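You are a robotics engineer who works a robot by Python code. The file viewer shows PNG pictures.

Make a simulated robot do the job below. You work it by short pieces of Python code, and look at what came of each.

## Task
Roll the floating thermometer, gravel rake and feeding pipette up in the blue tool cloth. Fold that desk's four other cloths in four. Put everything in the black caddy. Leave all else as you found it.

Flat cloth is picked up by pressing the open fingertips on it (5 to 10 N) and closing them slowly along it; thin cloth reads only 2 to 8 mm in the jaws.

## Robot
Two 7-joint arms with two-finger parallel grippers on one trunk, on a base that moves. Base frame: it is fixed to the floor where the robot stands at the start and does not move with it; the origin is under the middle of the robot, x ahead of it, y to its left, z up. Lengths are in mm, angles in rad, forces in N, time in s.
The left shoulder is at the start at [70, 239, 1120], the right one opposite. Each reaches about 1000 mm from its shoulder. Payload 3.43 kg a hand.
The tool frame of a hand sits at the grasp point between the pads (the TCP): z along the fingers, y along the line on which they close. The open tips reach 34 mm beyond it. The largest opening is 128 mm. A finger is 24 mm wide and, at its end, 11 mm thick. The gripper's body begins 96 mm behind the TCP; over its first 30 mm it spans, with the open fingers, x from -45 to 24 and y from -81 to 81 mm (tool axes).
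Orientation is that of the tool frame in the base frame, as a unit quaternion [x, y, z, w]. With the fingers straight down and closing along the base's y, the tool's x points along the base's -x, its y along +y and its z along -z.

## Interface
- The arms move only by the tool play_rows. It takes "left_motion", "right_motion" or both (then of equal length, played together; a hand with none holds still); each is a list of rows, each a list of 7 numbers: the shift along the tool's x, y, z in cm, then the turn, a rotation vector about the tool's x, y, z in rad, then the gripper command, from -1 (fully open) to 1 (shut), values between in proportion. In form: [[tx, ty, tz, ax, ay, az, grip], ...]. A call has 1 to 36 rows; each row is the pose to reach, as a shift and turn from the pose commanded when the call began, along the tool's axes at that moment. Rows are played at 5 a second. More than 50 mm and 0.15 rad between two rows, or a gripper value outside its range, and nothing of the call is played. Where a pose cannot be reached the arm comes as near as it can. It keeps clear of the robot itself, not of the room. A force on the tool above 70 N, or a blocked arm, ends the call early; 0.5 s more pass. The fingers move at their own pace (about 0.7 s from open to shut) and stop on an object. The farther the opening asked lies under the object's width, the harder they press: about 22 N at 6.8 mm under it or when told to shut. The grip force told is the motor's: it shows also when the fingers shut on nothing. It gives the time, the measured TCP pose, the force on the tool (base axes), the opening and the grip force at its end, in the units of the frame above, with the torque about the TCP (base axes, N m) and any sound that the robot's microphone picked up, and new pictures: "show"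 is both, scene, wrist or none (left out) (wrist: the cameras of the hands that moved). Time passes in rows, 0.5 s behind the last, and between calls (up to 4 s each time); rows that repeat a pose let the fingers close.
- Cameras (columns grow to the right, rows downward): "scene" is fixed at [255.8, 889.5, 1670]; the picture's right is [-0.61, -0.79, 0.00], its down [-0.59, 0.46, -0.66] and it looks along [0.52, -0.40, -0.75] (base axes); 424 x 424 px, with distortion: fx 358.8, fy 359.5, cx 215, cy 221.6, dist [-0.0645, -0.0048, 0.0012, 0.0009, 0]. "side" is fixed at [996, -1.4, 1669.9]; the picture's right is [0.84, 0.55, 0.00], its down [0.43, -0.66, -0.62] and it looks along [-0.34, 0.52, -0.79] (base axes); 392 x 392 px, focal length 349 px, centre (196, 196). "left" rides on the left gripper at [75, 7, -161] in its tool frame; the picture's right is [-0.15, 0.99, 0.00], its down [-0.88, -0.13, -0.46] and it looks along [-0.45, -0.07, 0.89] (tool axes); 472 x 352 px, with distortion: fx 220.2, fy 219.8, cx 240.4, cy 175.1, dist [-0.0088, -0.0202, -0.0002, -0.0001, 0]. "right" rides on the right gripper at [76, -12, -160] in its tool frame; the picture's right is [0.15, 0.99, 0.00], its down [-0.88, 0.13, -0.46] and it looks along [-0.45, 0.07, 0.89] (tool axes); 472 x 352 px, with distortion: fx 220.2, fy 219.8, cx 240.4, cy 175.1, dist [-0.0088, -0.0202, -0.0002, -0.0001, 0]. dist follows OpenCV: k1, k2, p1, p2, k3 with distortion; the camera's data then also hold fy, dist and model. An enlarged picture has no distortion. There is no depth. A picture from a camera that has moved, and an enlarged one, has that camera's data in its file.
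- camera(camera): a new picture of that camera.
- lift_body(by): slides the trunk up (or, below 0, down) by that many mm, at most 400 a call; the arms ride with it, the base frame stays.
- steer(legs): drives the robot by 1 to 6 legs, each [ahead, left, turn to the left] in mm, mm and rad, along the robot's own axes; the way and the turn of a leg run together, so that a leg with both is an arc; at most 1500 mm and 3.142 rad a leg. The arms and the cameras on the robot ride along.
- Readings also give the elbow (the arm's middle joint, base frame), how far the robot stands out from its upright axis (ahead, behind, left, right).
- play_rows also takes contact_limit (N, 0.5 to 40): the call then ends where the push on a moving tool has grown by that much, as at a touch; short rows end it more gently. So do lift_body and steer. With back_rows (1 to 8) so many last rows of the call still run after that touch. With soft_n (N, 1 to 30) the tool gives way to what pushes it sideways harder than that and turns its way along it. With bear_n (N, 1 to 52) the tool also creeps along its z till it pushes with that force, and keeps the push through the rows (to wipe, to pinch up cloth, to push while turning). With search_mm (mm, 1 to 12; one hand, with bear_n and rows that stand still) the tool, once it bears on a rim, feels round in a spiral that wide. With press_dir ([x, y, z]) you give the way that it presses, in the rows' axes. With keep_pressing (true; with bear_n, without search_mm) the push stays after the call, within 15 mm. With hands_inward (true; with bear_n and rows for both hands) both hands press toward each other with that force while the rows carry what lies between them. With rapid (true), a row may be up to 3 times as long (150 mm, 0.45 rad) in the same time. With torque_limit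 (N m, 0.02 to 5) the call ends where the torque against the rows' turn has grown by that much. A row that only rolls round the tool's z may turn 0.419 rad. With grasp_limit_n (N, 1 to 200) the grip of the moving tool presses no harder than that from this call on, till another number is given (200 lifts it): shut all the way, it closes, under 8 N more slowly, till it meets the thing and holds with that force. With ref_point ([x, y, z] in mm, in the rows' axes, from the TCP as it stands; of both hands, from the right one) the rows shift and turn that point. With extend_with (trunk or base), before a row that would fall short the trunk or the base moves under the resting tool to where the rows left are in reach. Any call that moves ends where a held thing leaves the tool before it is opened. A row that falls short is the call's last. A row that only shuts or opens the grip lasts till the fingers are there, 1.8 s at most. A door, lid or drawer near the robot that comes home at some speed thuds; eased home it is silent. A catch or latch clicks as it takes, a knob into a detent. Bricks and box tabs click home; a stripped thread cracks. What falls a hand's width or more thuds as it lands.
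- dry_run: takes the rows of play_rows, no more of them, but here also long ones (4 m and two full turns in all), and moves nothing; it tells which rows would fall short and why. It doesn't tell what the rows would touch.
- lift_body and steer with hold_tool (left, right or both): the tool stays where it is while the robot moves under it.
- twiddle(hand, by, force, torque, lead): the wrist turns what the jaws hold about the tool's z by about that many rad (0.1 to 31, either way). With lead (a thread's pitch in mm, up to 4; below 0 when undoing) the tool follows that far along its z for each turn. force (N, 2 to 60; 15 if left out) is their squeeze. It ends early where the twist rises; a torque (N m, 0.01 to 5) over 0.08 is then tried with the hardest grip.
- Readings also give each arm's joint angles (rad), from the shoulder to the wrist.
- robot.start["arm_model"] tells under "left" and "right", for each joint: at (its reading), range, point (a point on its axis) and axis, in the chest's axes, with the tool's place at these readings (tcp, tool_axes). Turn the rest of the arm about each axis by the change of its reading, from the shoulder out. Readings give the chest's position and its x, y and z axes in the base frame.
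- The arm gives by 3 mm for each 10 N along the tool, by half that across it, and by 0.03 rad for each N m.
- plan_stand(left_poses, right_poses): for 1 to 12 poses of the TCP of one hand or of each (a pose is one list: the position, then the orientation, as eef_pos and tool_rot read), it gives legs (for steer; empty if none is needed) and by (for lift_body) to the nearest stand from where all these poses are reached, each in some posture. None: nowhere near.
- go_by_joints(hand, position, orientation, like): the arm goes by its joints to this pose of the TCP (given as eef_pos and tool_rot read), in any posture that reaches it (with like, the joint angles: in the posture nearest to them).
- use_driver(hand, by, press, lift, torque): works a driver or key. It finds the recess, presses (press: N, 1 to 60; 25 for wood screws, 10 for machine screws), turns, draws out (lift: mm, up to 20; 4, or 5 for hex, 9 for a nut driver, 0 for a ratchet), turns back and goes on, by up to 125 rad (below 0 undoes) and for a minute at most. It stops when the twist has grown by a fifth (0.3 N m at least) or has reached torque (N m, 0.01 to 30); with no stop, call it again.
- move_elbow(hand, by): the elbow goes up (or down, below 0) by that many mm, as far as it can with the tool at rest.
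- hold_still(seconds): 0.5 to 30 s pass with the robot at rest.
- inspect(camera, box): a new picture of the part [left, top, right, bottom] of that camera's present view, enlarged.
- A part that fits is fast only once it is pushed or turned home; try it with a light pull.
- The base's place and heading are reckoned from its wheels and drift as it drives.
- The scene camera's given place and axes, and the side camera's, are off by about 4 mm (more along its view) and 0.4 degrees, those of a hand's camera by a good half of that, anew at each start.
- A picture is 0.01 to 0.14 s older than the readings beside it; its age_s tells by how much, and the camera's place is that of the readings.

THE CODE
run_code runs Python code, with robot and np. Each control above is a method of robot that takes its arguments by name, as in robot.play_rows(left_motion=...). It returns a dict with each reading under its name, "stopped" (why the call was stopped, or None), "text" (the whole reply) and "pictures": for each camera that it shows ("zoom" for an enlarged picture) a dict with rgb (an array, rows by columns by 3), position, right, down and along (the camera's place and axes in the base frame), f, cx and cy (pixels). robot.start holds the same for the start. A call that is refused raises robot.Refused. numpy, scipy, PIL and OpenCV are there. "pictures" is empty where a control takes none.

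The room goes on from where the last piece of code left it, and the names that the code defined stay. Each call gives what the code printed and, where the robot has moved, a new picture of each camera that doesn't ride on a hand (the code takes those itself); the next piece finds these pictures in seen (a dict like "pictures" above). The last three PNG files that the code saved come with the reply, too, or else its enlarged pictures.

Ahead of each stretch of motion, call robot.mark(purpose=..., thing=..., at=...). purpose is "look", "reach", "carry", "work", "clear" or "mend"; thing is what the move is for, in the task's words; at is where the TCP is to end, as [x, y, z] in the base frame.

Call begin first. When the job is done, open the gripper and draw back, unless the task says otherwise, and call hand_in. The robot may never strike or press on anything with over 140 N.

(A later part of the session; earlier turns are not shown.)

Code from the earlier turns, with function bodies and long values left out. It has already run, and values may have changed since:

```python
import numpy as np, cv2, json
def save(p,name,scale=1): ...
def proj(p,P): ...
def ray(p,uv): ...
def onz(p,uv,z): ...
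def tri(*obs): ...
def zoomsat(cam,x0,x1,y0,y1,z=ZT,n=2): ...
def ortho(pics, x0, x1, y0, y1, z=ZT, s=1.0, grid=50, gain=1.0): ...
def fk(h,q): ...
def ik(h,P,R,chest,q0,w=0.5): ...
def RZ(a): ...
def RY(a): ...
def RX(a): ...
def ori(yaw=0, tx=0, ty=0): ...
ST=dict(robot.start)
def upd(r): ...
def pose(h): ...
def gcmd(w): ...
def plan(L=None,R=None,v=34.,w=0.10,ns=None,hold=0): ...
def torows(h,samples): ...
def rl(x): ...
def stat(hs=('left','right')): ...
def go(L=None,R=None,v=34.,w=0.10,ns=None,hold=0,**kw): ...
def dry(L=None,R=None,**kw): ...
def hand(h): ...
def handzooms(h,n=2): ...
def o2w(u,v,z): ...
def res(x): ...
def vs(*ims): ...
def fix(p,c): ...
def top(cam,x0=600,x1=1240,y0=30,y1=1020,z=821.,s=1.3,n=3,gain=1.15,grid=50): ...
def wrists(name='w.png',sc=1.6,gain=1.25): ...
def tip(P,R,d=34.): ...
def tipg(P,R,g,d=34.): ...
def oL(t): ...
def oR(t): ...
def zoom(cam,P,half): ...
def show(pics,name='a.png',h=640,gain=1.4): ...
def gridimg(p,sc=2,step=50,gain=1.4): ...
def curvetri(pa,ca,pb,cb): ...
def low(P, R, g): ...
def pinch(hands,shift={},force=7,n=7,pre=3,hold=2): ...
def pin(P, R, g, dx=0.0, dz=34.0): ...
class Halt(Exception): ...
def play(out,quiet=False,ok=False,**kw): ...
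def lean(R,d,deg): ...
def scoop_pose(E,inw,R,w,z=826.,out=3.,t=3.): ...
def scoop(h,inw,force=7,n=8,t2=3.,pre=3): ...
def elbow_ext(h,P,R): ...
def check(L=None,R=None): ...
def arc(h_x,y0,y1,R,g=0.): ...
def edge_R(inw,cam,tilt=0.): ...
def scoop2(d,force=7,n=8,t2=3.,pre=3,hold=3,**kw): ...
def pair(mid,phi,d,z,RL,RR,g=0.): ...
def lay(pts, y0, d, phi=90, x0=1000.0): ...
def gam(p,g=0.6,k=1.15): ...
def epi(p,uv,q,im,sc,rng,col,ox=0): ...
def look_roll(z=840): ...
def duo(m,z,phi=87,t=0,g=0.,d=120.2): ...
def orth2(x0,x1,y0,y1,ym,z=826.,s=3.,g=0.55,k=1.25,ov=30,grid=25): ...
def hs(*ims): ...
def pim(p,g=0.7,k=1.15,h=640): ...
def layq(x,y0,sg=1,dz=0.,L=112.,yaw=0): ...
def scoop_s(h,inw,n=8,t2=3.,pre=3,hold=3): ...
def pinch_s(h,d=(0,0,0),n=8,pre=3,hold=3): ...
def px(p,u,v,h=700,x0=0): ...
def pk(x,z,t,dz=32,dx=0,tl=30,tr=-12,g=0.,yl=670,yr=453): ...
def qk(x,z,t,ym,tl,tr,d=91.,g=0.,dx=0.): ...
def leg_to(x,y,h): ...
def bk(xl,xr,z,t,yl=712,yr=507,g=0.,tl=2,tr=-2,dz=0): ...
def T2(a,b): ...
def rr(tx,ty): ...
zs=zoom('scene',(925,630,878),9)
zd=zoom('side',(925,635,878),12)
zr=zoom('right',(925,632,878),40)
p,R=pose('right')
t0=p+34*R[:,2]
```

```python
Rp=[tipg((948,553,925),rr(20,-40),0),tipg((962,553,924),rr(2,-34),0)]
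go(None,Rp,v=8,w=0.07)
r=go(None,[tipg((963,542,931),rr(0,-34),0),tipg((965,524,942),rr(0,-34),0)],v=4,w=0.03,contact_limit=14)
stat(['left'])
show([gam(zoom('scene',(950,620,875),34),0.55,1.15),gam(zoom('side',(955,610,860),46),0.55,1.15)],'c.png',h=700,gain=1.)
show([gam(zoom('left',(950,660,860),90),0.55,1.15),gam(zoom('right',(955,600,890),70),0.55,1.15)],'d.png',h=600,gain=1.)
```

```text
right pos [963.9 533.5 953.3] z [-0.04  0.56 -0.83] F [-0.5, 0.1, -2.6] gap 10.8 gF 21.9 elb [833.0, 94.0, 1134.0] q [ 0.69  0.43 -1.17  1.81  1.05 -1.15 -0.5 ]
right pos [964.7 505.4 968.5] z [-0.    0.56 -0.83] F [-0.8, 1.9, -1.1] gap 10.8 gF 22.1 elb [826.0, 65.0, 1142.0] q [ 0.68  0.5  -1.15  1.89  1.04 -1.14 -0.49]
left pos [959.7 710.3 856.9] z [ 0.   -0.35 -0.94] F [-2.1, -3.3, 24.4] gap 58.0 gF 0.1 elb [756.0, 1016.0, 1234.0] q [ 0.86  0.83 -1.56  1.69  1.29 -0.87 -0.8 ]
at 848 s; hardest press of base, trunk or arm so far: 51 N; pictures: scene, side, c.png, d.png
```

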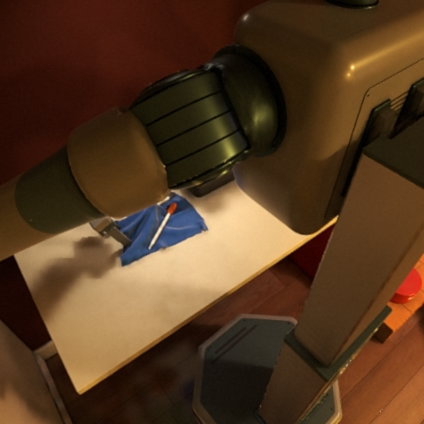

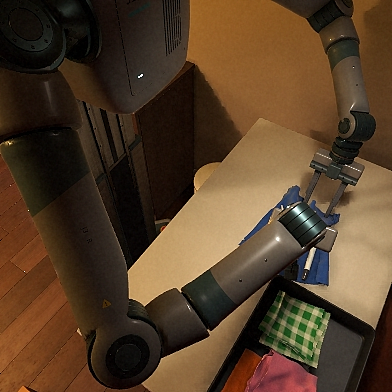

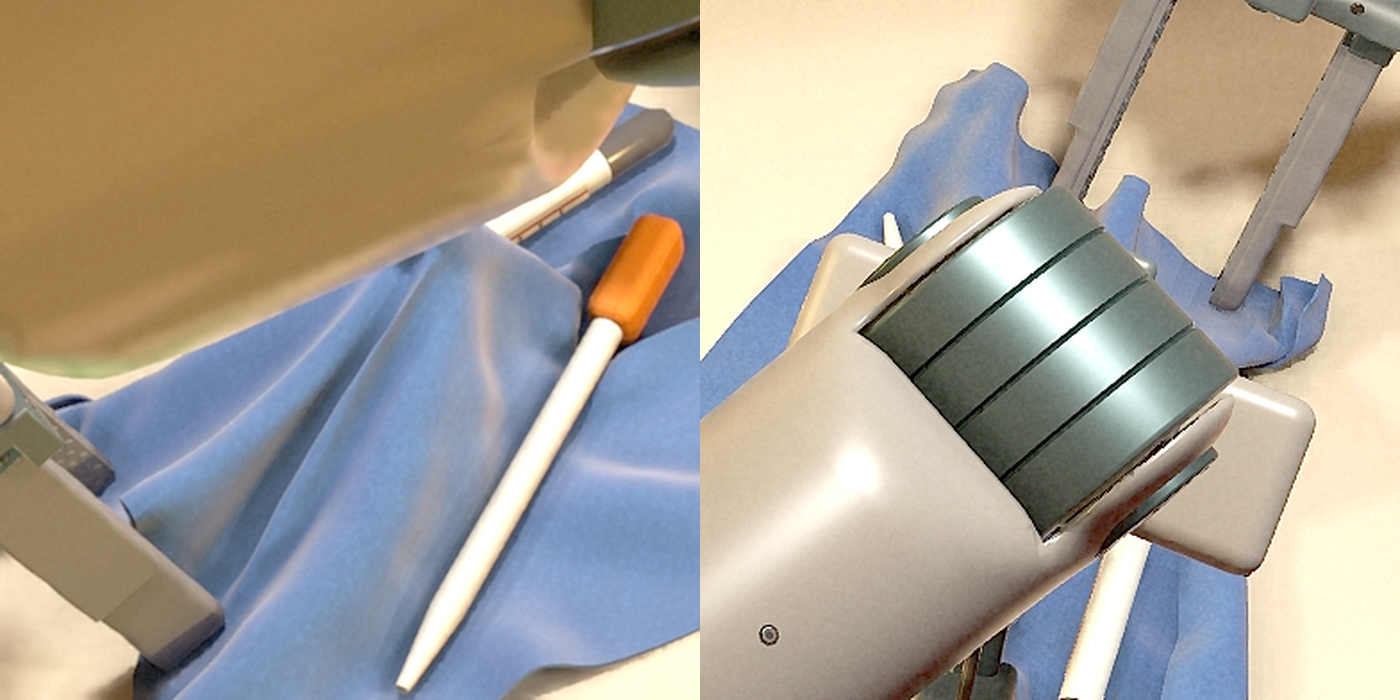

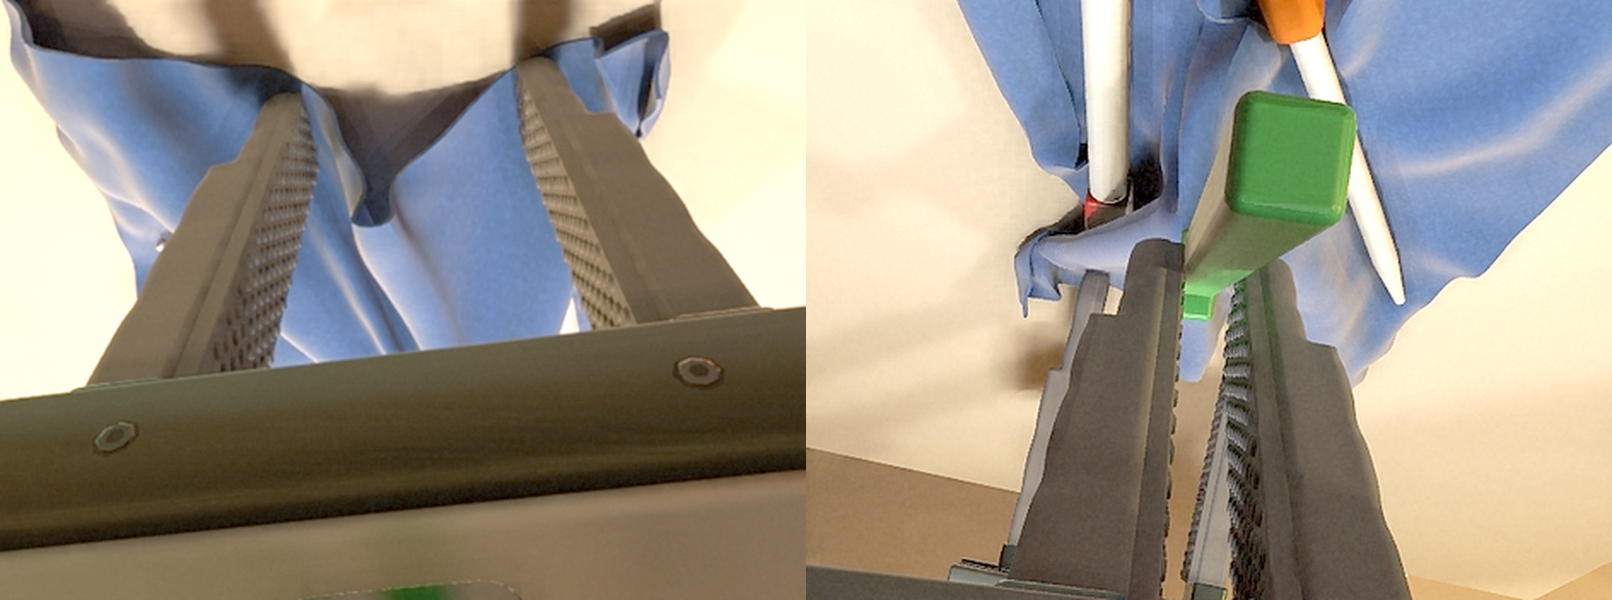

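```python
RL=ori(-90,0,24)
go([tipg((960,700,852),RL,58),tipg((962,672,892),RL,54),tipg((964,640,900),RL,50)],[tipg((965,528,939),rr(0,-34),0),tipg((965,534,935),rr(0,-34),0),tipg((965,538,932),rr(0,-34),0)],v=16,hold=1)
show([gam(zoom('scene',(950,620,875),34),0.55,1.15),gam(zoom('side',(955,610,860),46),0.55,1.15)],'c.png',h=700,gain=1.)
show([gam(zoom('left',(960,620,870),90),0.55,1.15),gam(zoom('right',(955,600,890),70),0.55,1.15)],'d.png',h=600,gain=1.)
```

```text
left pos [962.5 656.8 919.5] z [ 0.   -0.39 -0.92] F [-0.2, 0.5, -0.3] gap 50.2 gF 0.1 elb [772.1, 1011.0, 1245.0] q [ 0.92  0.82 -1.51  1.84  1.26 -0.96 -0.64]
right pos [965.  518.7 961.7] z [ 0.    0.56 -0.83] F [-0.5, -0.3, 0.4] gap 10.8 gF 21.8 elb [827.0, 76.0, 1137.0] q [ 0.68  0.47 -1.16  1.87  1.01 -1.14 -0.47]
at 852 s; hardest press of base, trunk or arm so far: 51 N; pictures: scene, side, c.png, d.png
```

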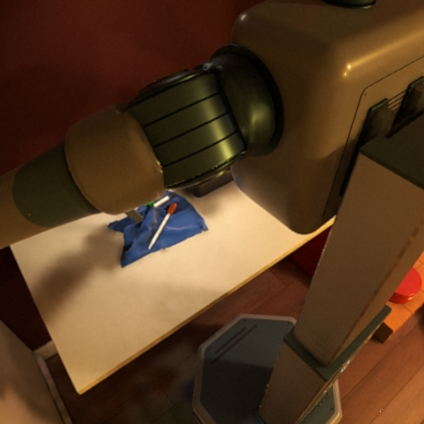

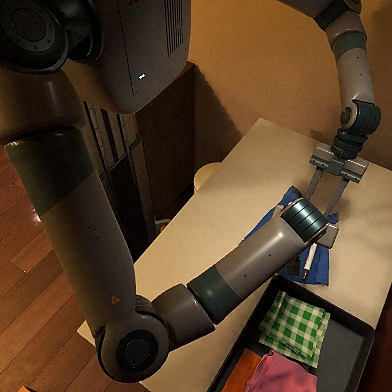

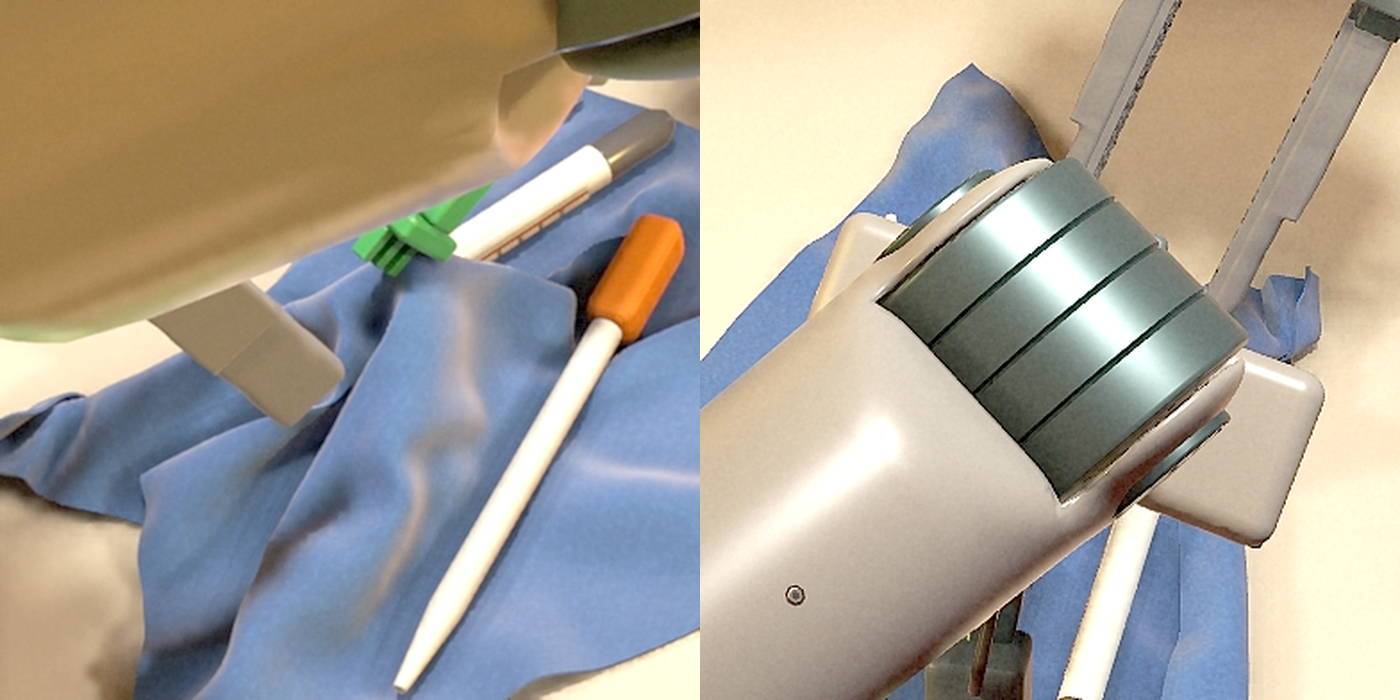

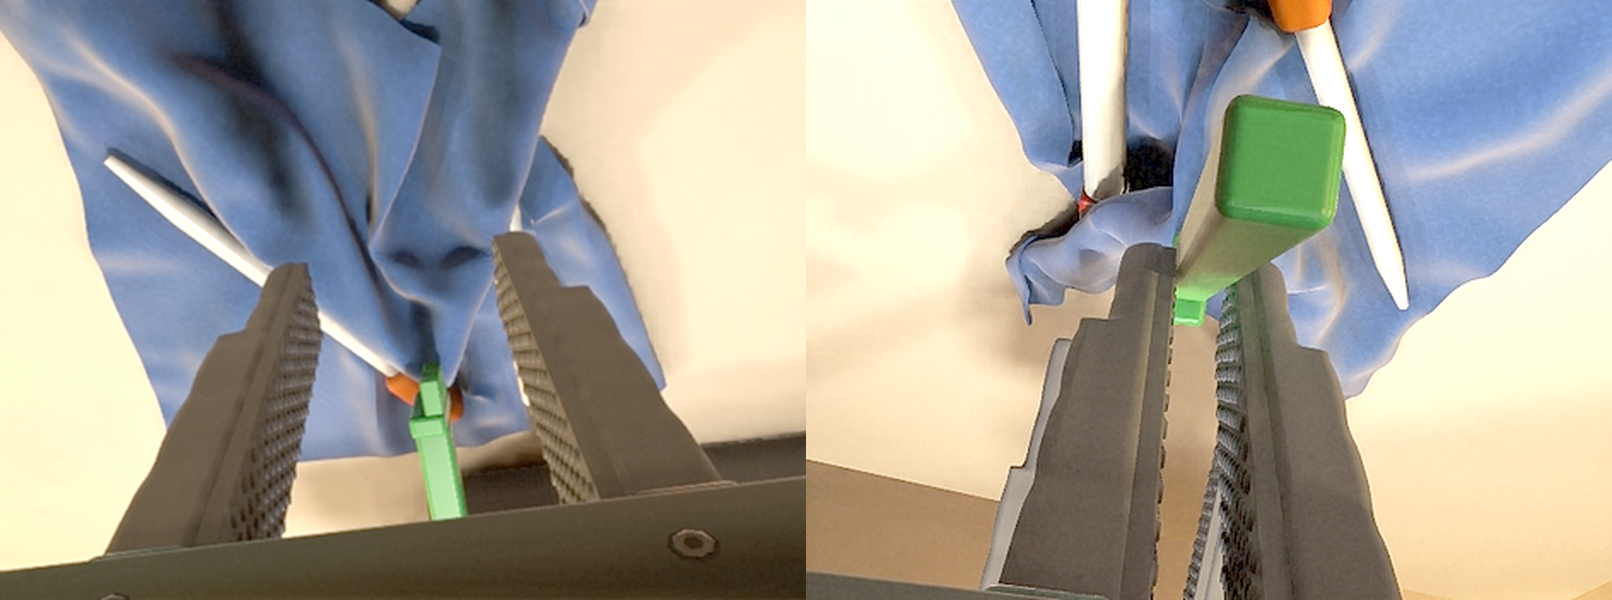

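```python
zs=zoom('scene',(950,620,875),34); zl=zoom('left',(960,620,870),90)
print('top tine tip',tri((zs,px(zs,357,243,700)),(zl,px(zl,433,378,600))))
print('crossbar top',tri((zs,px(zs,402,222,700)),(zl,px(zl,430,428,600))))
def onx(p,uv,x):
    d=ray(p,uv); return p['position']+d*(x-p['position'][0])/d[0]
print('low tine tip',onx(zs,px(zs,392,273,700),960))
print('ridge',tri((zs,px(zs,330,300,700)),(zl,px(zl,425,255,600))))
print('edge apex',tri((zs,px(zs,142,478,700)),(zl,px(zl,440,43,600))))
show([gam(zoom('scene',(962,605,885),14),0.55,1.15),gam(zoom('left',(962,605,885),40),0.55,1.15)],'d.png',h=700,gain=1.)
```

```text
top tine tip (array([967.637, 607.234, 895.082]), [2.3, 2.3])
crossbar top (array([963.263, 593.232, 901.886]), [0.0, 0.0])
low tine tip [960.    600.838 887.833]
ridge (array([973.302, 621.559, 864.255]), [10.2, 10.2])
edge apex (array([981.929, 683.894, 832.588]), [1.3, 1.3])
at 852 s; hardest press of base, trunk or arm so far: 51 N; pictures: d.png
```

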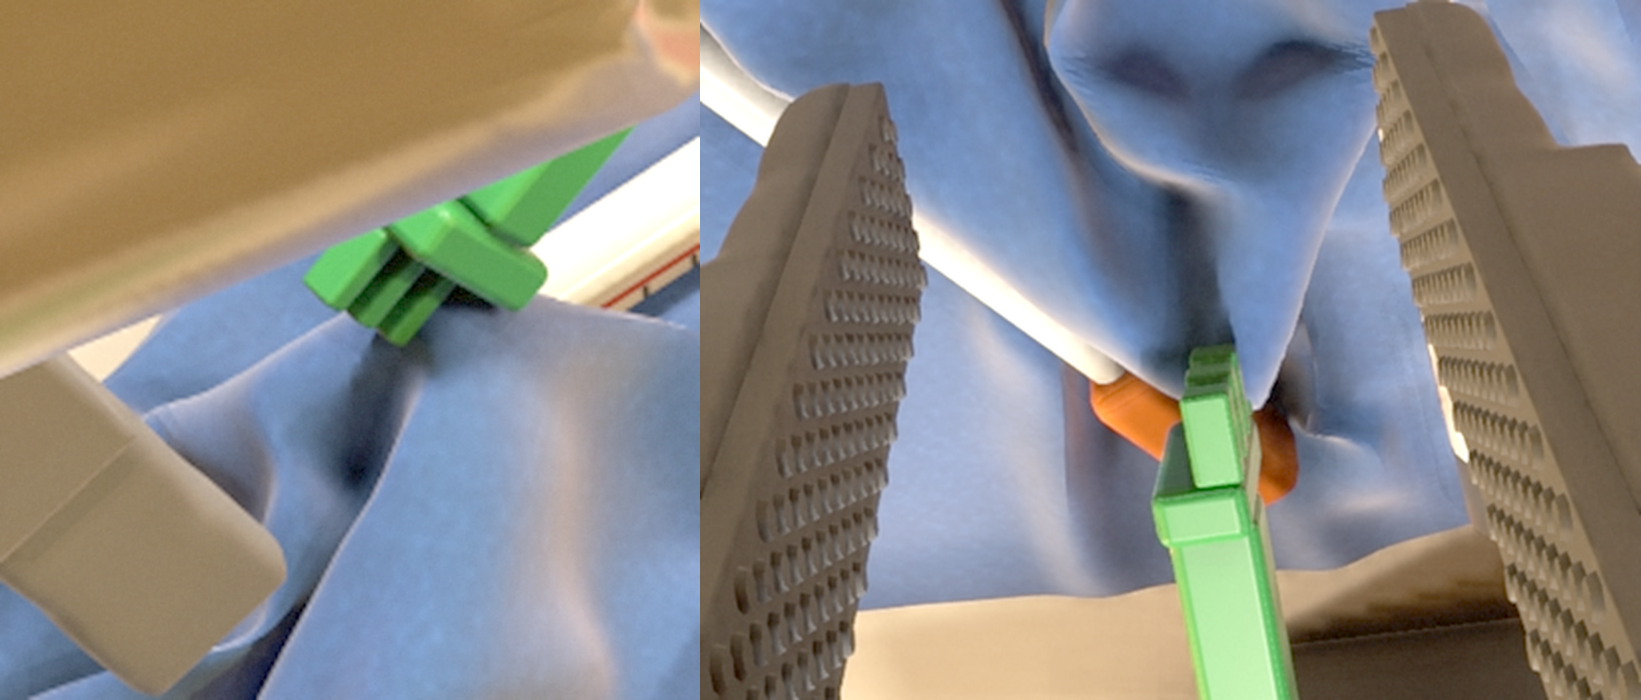

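```python
go([tipg((967,624,866),RL,50),tipg((967,620,847),RL,50),tipg((967,620,847),RL,0)],None,ns=[2,2,6],hold=3)
p,R=pose('right'); t0=p+34*R[:,2]; print(t0)
if ST['left_finger_gap']>1.2:
    r=go(None,[tipg(t0+[0,-10,9],rr(0,-34),0),tipg(t0+[0,-22,20],rr(0,-34),0)],v=4,w=0.03,contact_limit=18)
    stat(['left'])
show([gam(zoom('scene',(962,600,880),20),0.55,1.15),gam(zoom('left',(962,600,885),70),0.55,1.15)],'d.png',h=700,gain=1.)
```

```text
left pos [967.1 634.8 878. ] z [-0.01 -0.41 -0.91] F [0.0, 0.3, 0.2] gap 7.1 gF 2.5 elb [783.0, 985.0, 1222.0] q [ 0.88  0.74 -1.54  1.73  1.26 -0.9  -0.68]
[964.859 537.514 933.313]
right pos [964.8 497.3 980.3] z [ 0.    0.56 -0.83] F [0.4, 2.9, -3.1] gap 10.8 gF 21.8 elb [826.0, 55.0, 1148.0] q [ 0.69  0.52 -1.14  1.93  1.04 -1.16 -0.47]
left pos [967.7 633.5 878.6] z [-0.01 -0.41 -0.91] F [0.2, -2.4, 2.3] gap 3.1 gF 21.5 elb [783.0, 985.1, 1221.0] q [ 0.88  0.74 -1.54  1.73  1.25 -0.9  -0.68]
at 863 s; hardest press of base, trunk or arm so far: 51 N; pictures: scene, side, d.png
```

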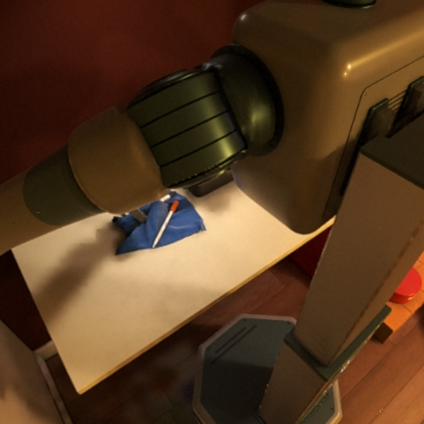

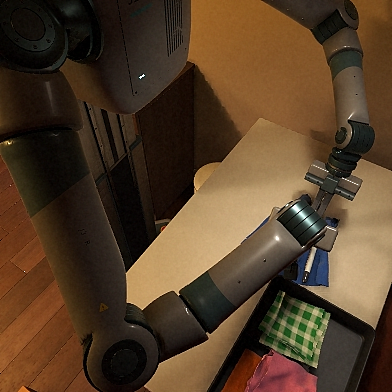

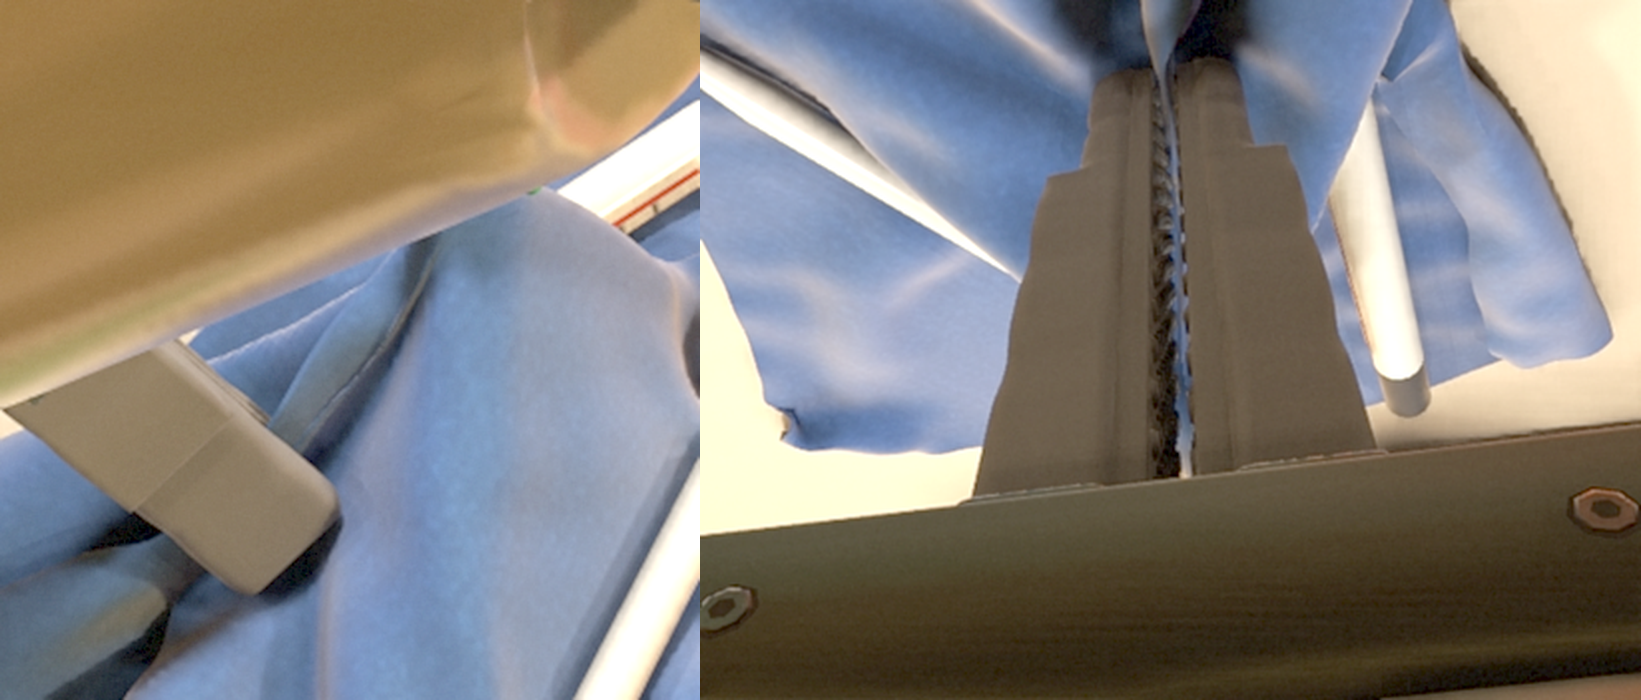

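```python
p,R=pose('right'); t0=p+34*R[:,2]; print(t0)
r=go(None,[tipg(t0+[0,-9,10],rr(0,-34),0),tipg(t0+[0,-19,21],rr(0,-34),0)],v=4,w=0.03,contact_limit=16)
stat(['left'])
show([gam(zoom('scene',(962,600,870),34),0.55,1.15),gam(zoom('right',(962,580,890),80),0.55,1.15)],'d.png',h=700,gain=1.)
```

```text
[964.859 516.314 952.113]
right pos [ 965.1  477.6 1002.5] z [-0.    0.55 -0.83] F [0.0, 0.1, -0.9] gap 10.8 gF 22.0 elb [828.0, 38.0, 1161.0] q [ 0.71  0.57 -1.12  1.98  1.09 -1.19 -0.46]
left pos [966.9 634.3 877.2] z [-0.01 -0.41 -0.91] F [-0.2, 0.1, 0.0] gap 3.1 gF 22.3 elb [783.0, 985.1, 1221.0] q [ 0.88  0.74 -1.54  1.73  1.25 -0.9  -0.67]
at 865 s; hardest press of base, trunk or arm so far: 51 N; pictures: scene, side, d.png
```

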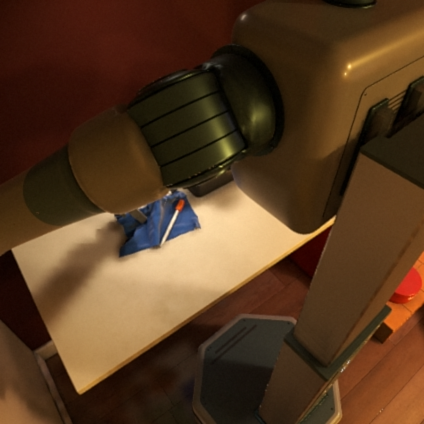

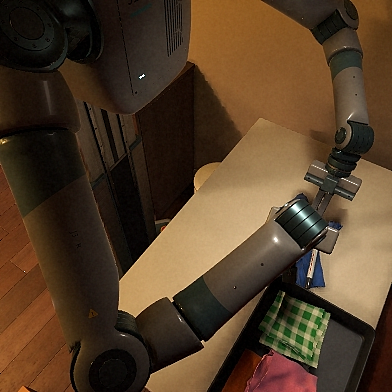

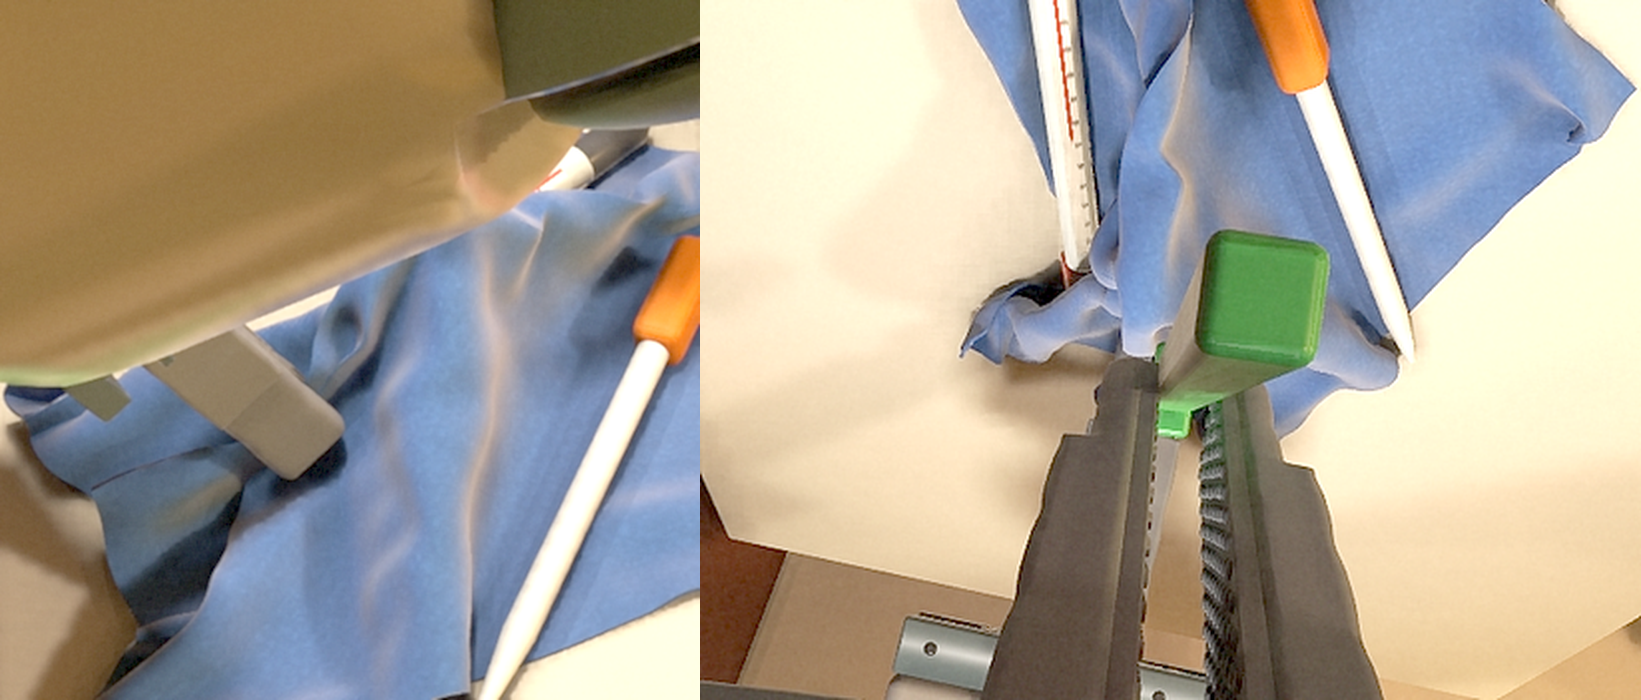

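```python
wrists()
show([gam(zoom('scene',(940,590,850),50),0.55,1.15),gam(zoom('side',(955,590,850),60),0.55,1.15)],'c.png',h=760,gain=1.)
orth2(780,1080,400,780,590,z=830,s=2.6,g=0.5,k=1.2,ov=110,grid=25).save('b.png')
```

```text
at 865 s; hardest press of base, trunk or arm so far: 51 N; pictures: w.png, c.png, b.png
```

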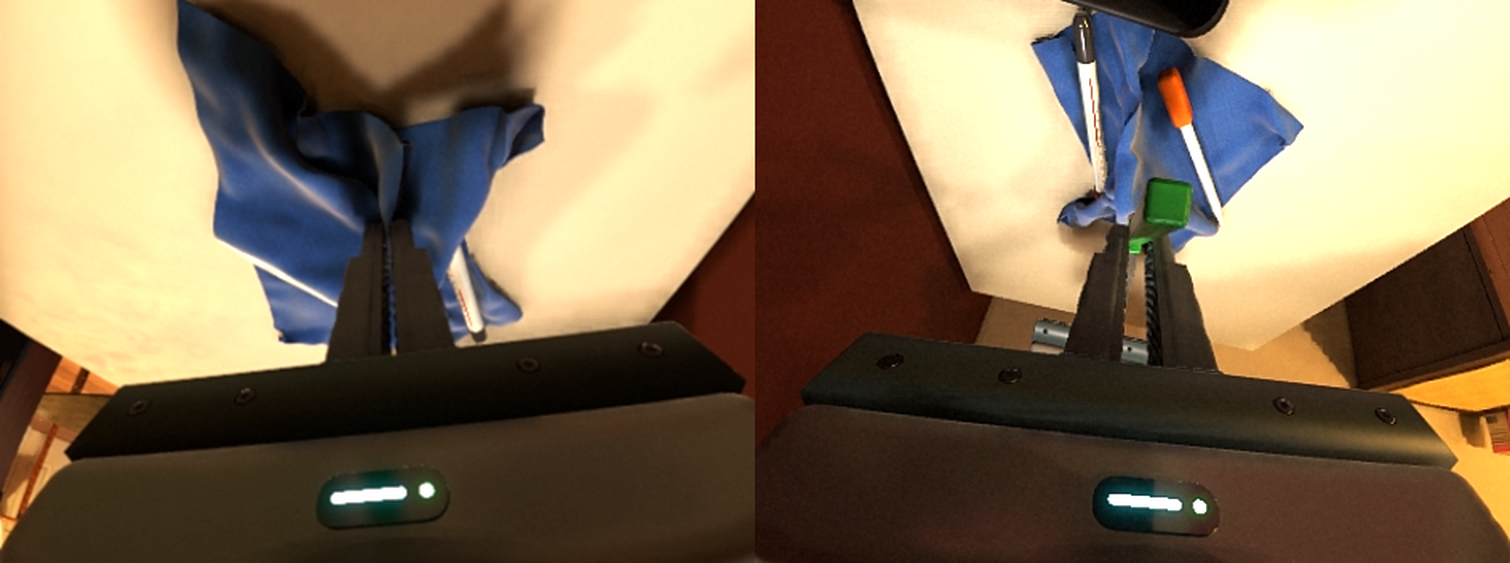

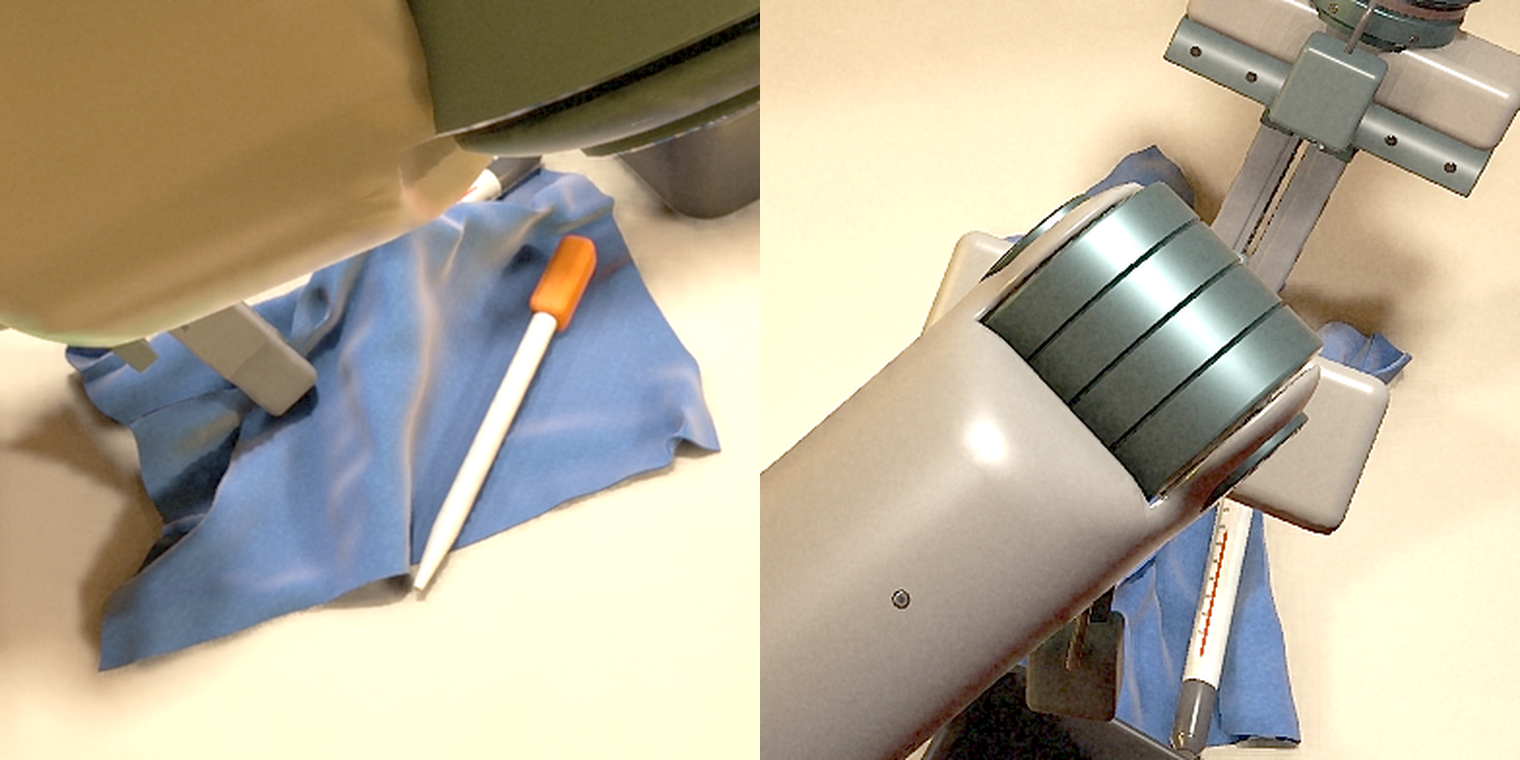

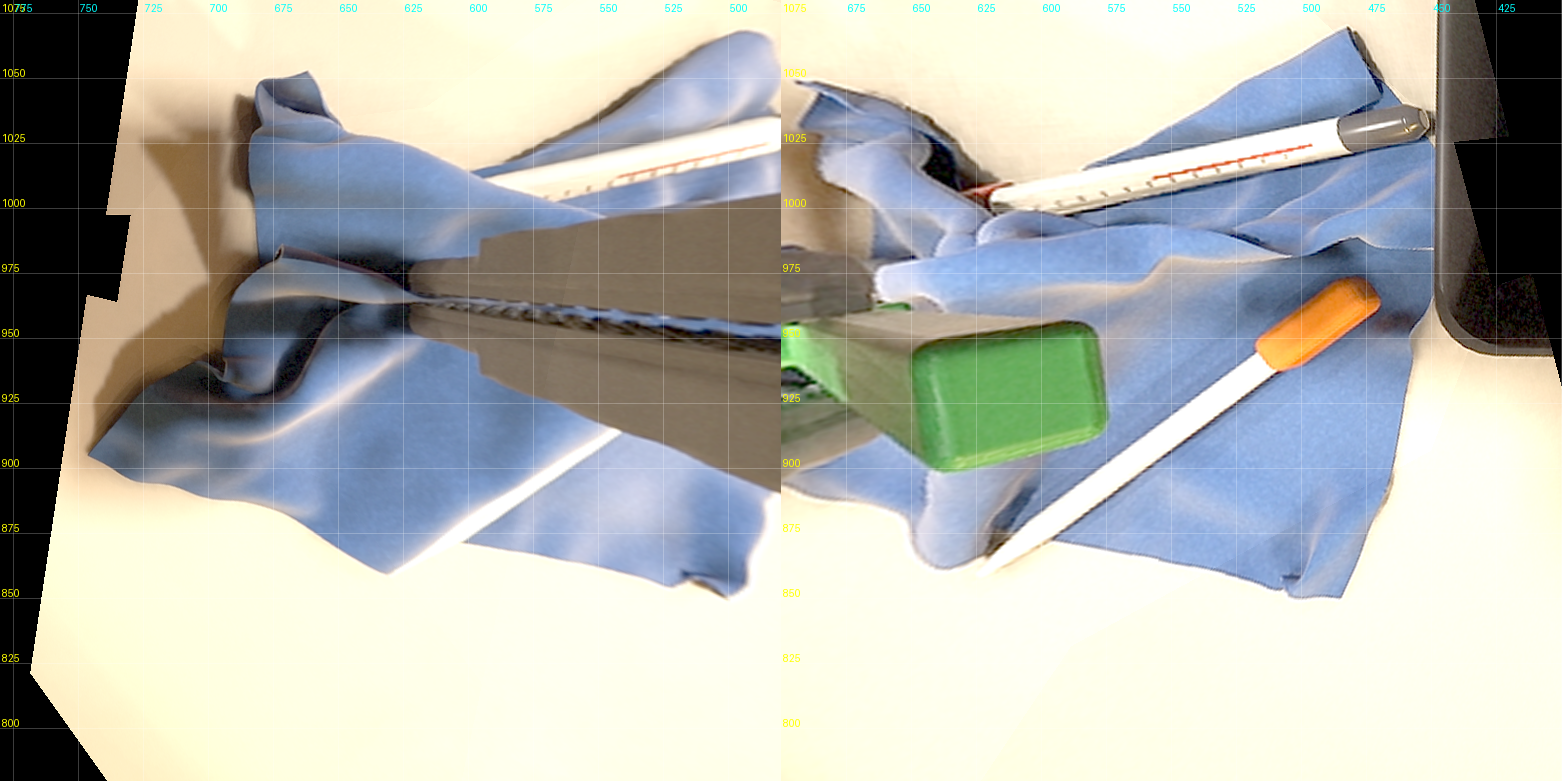

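```python
def r0(tx,ty): return RY(tx)@ori(90,0,ty)
Lp=[tipg((967,621,848),RL,26),tipg((955,650,900),ori(-84,0,18),30),tipg((890,650,925),ori(-60,0,8),34)]
Rp=[tipg((975,498,975),rr(0,-34),0),tipg((1060,540,960),r0(-12,-34),0),tipg((1135,635,885),r0(-26,-36),0)]
Rd=[tipg((1135,636,862),r0(-28,-37),0),tipg((1135,630,838),r0(-30,-37),0)]
check(Lp[-1:],Rp[-1:]+Rd); r=dry(Lp+Lp[-1:]*2,Rp+Rd)
if 'every row' in r['text']:
    robot.mark(purpose='mend',thing='gravel rake, set aside',at=list(Rd[-1][0]))
    go(Lp,Rp,ns=[3,0,0],v=28)
    show([gam(zoom('side',(1110,640,860),40),0.55,1.15),gam(zoom('scene',(1110,660,850),30),0.55,1.15)],'c.png',h=700,gain=1.)
    hs(top('side',800,1100,420,780,z=828,s=2.2,grid=25),top('scene',800,1100,420,780,z=828,s=2.2,gain=1.,grid=25)).save('a.png')
```

```text
left [890. 655. 959.] 431 [ 791. 1004. 1261.]
right [1123.  615.  910.] 645 [ 905.  183. 1181.]
right [1122.  616.  886.] 656 [ 894.  188. 1166.]
right [1121.  610.  862.] 666 [ 882.  190. 1153.]
dry 11 every row is in reach
left pos [890.  655.3 959.1] z [ 0.   -0.14 -0.99] F [-0.9, 1.0, 0.1] gap 34.1 gF 0.1 elb [779.0, 1004.0, 1243.0] q [ 0.93  0.79 -1.52  2.16  1.   -1.34  0.28]
right pos [1123.   615.4  909.8] z [ 0.36  0.59 -0.72] F [-0.7, -0.1, -0.8] gap 10.8 gF 21.8 elb [852.0, 193.0, 1123.0] q [ 0.72  0.19 -1.18  1.35  0.69 -0.76 -0.65]
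at 868 s; hardest press of base, trunk or arm so far: 51 N; pictures: scene, side, c.png, a.png
```

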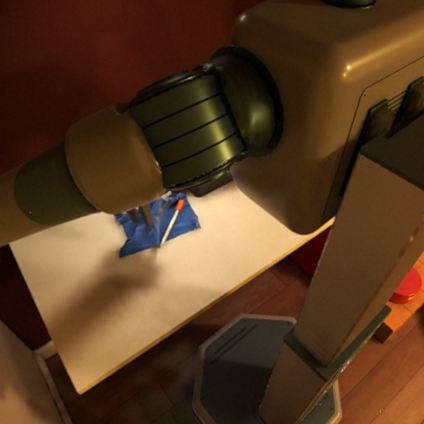

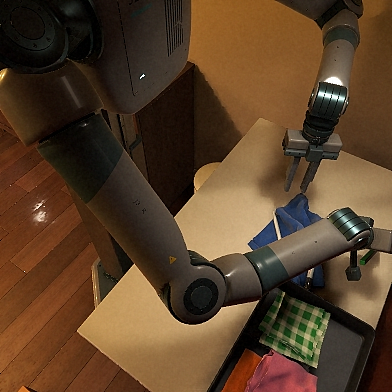

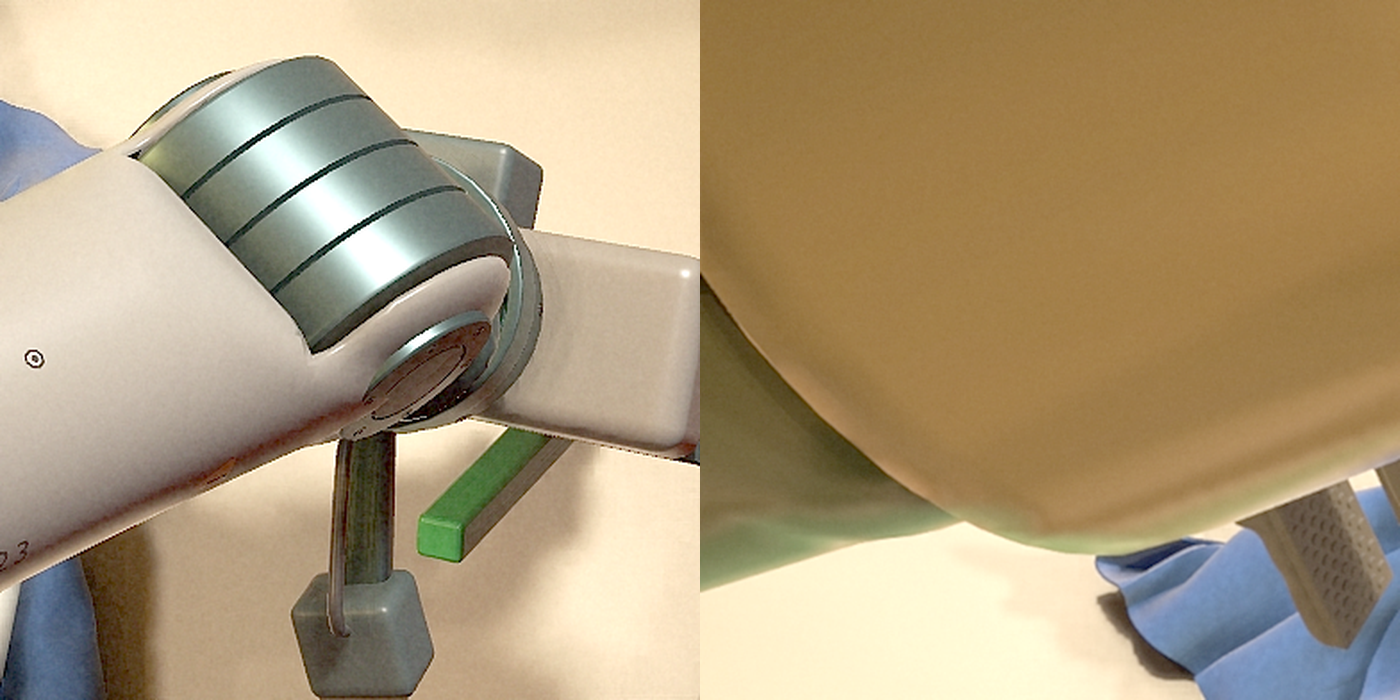

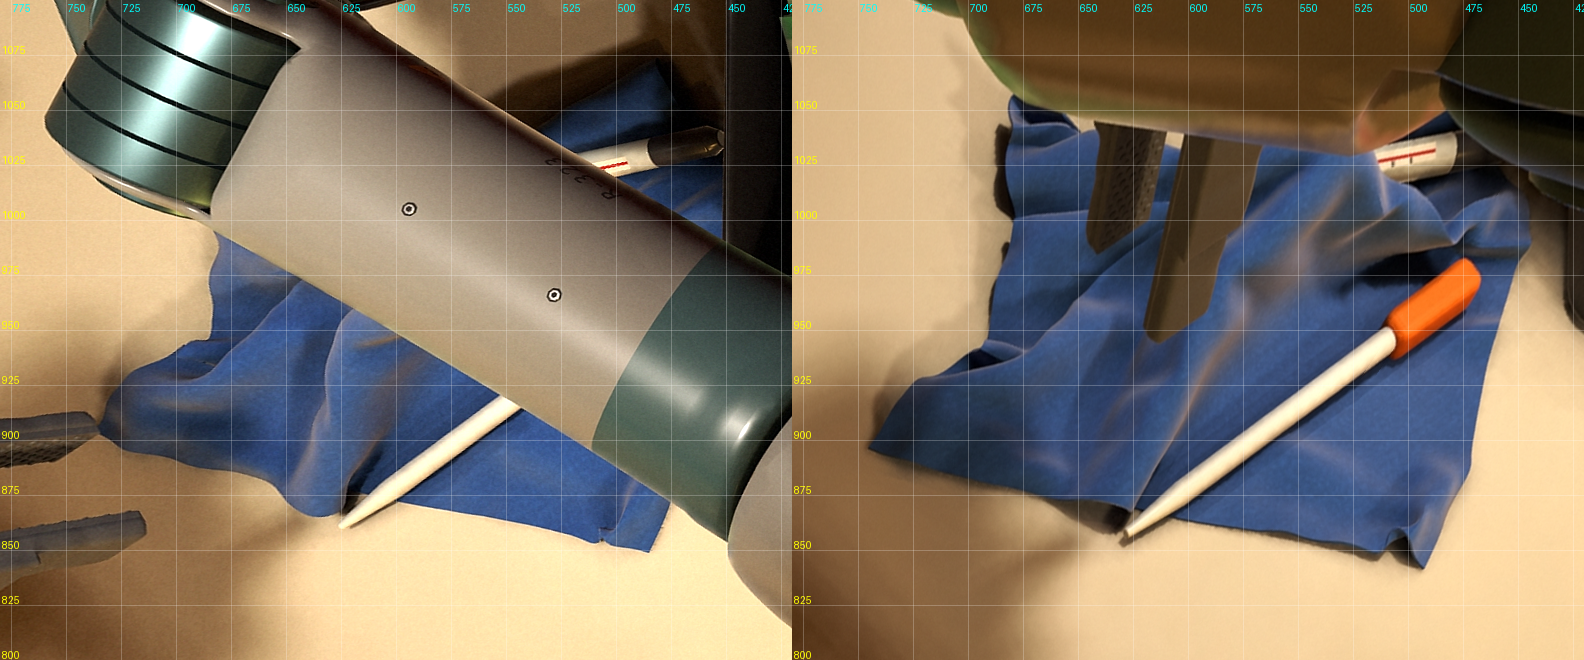

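```python
r=go(None,Rd,v=10,contact_limit=14)
show([gam(zoom('side',(1110,620,840),40),0.55,1.15),gam(zoom('right',(1135,620,835),110),0.55,1.15)],'c.png',h=600,gain=1.)
```

```text
right pos [1121.9  610.6  864.8] z [ 0.4   0.61 -0.68] F [0.9, 0.2, 2.9] gap 11.2 gF 22.1 elb [832.0, 197.0, 1105.0] q [ 0.65  0.18 -1.19  1.25  0.64 -0.6  -0.7 ]
at 870 s; hardest press of base, trunk or arm so far: 51 N; pictures: scene, side, c.png
```

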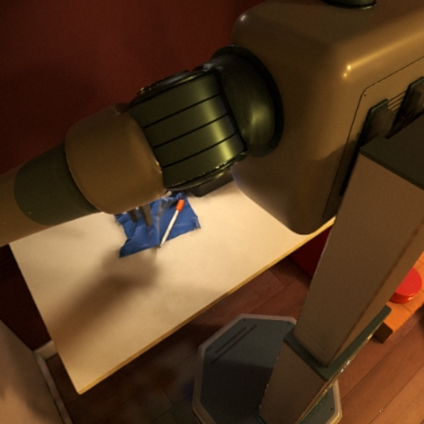

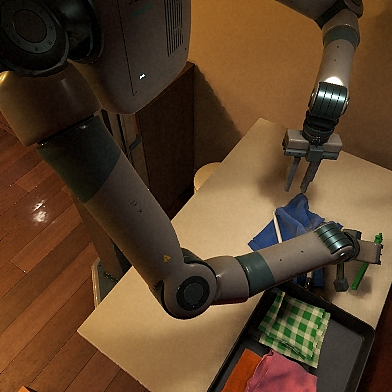

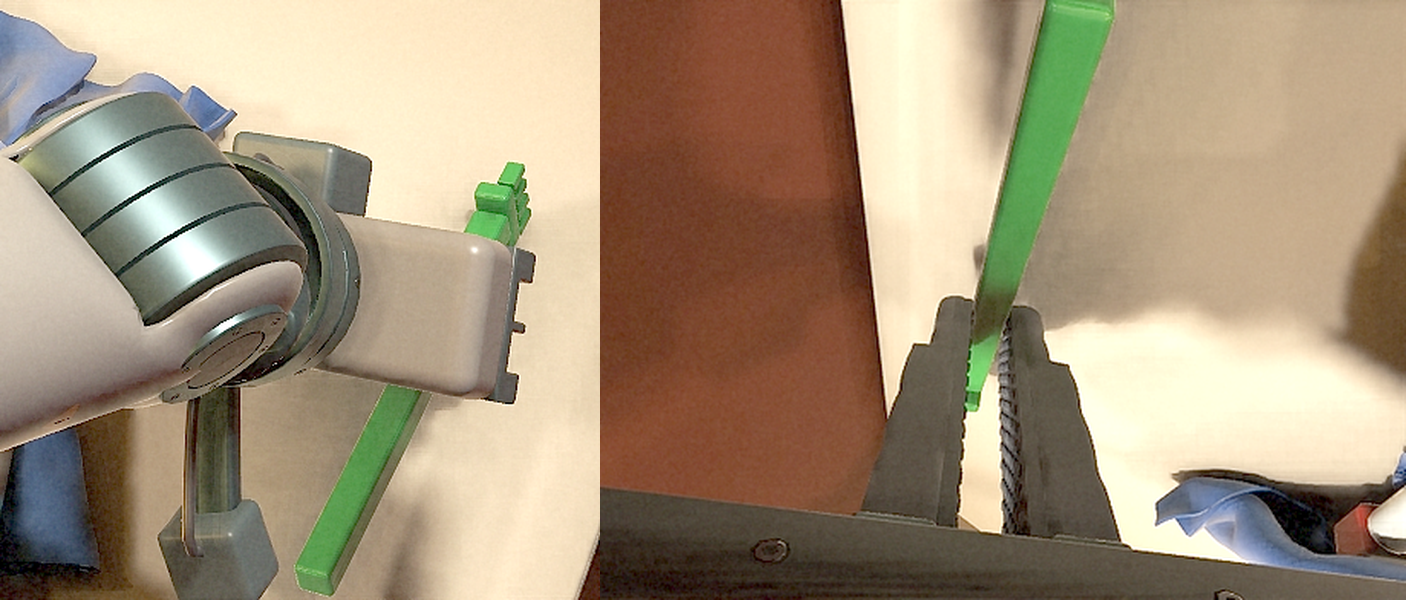

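```python
Rp=[tipg((1135,633,838),r0(-28,-38),12.5),tipg((1135,633,839),r0(-26,-38),22),tipg((1128,622,880),r0(-18,-30),26),tipg((1018,535,895),ori(100,0,-10),32)]
Lp=[tipg((890,650,925),ori(-60,0,8),34)]*3+[tipg((885,640,925),ori(-58,0,8),34)]
r=dry(Lp,Rp,ns=[3,3,0,0])
if 'every row' in r['text']:
    go(None,Rp[:3],ns=[3,3,0],quiet=True)
    robot.mark(purpose='mend',thing='floating thermometer, set aside',at=[1018,535,862])
    go(None,Rp[3:])
    zr=[dict(gam(p,0.6,1.15),rgb=gam(p,0.6,1.15)['rgb'].astype(np.uint8)) for p in handzooms('right')]
    ortho(zr,900,1200,420,720,833,3,grid=20).save('b.png')
    show([gam(zoom('side',(1080,590,830),50),0.55,1.15),gam(zoom('right',(1015,545,835),90),0.55,1.15)],'c.png',h=640,gain=1.)
```

```text
dry 13 every row is in reach
right pos [1017.7  530.1  928.3] z [-0.    0.17 -0.99] F [1.8, 0.7, -0.7] gap 32.2 gF 0.0 elb [889.0, 175.0, 1165.0] q [ 0.86  0.24 -1.3   1.58  0.93 -1.46 -0.48]
at 875 s; hardest press of base, trunk or arm so far: 51 N; pictures: scene, side, b.png, c.png
```

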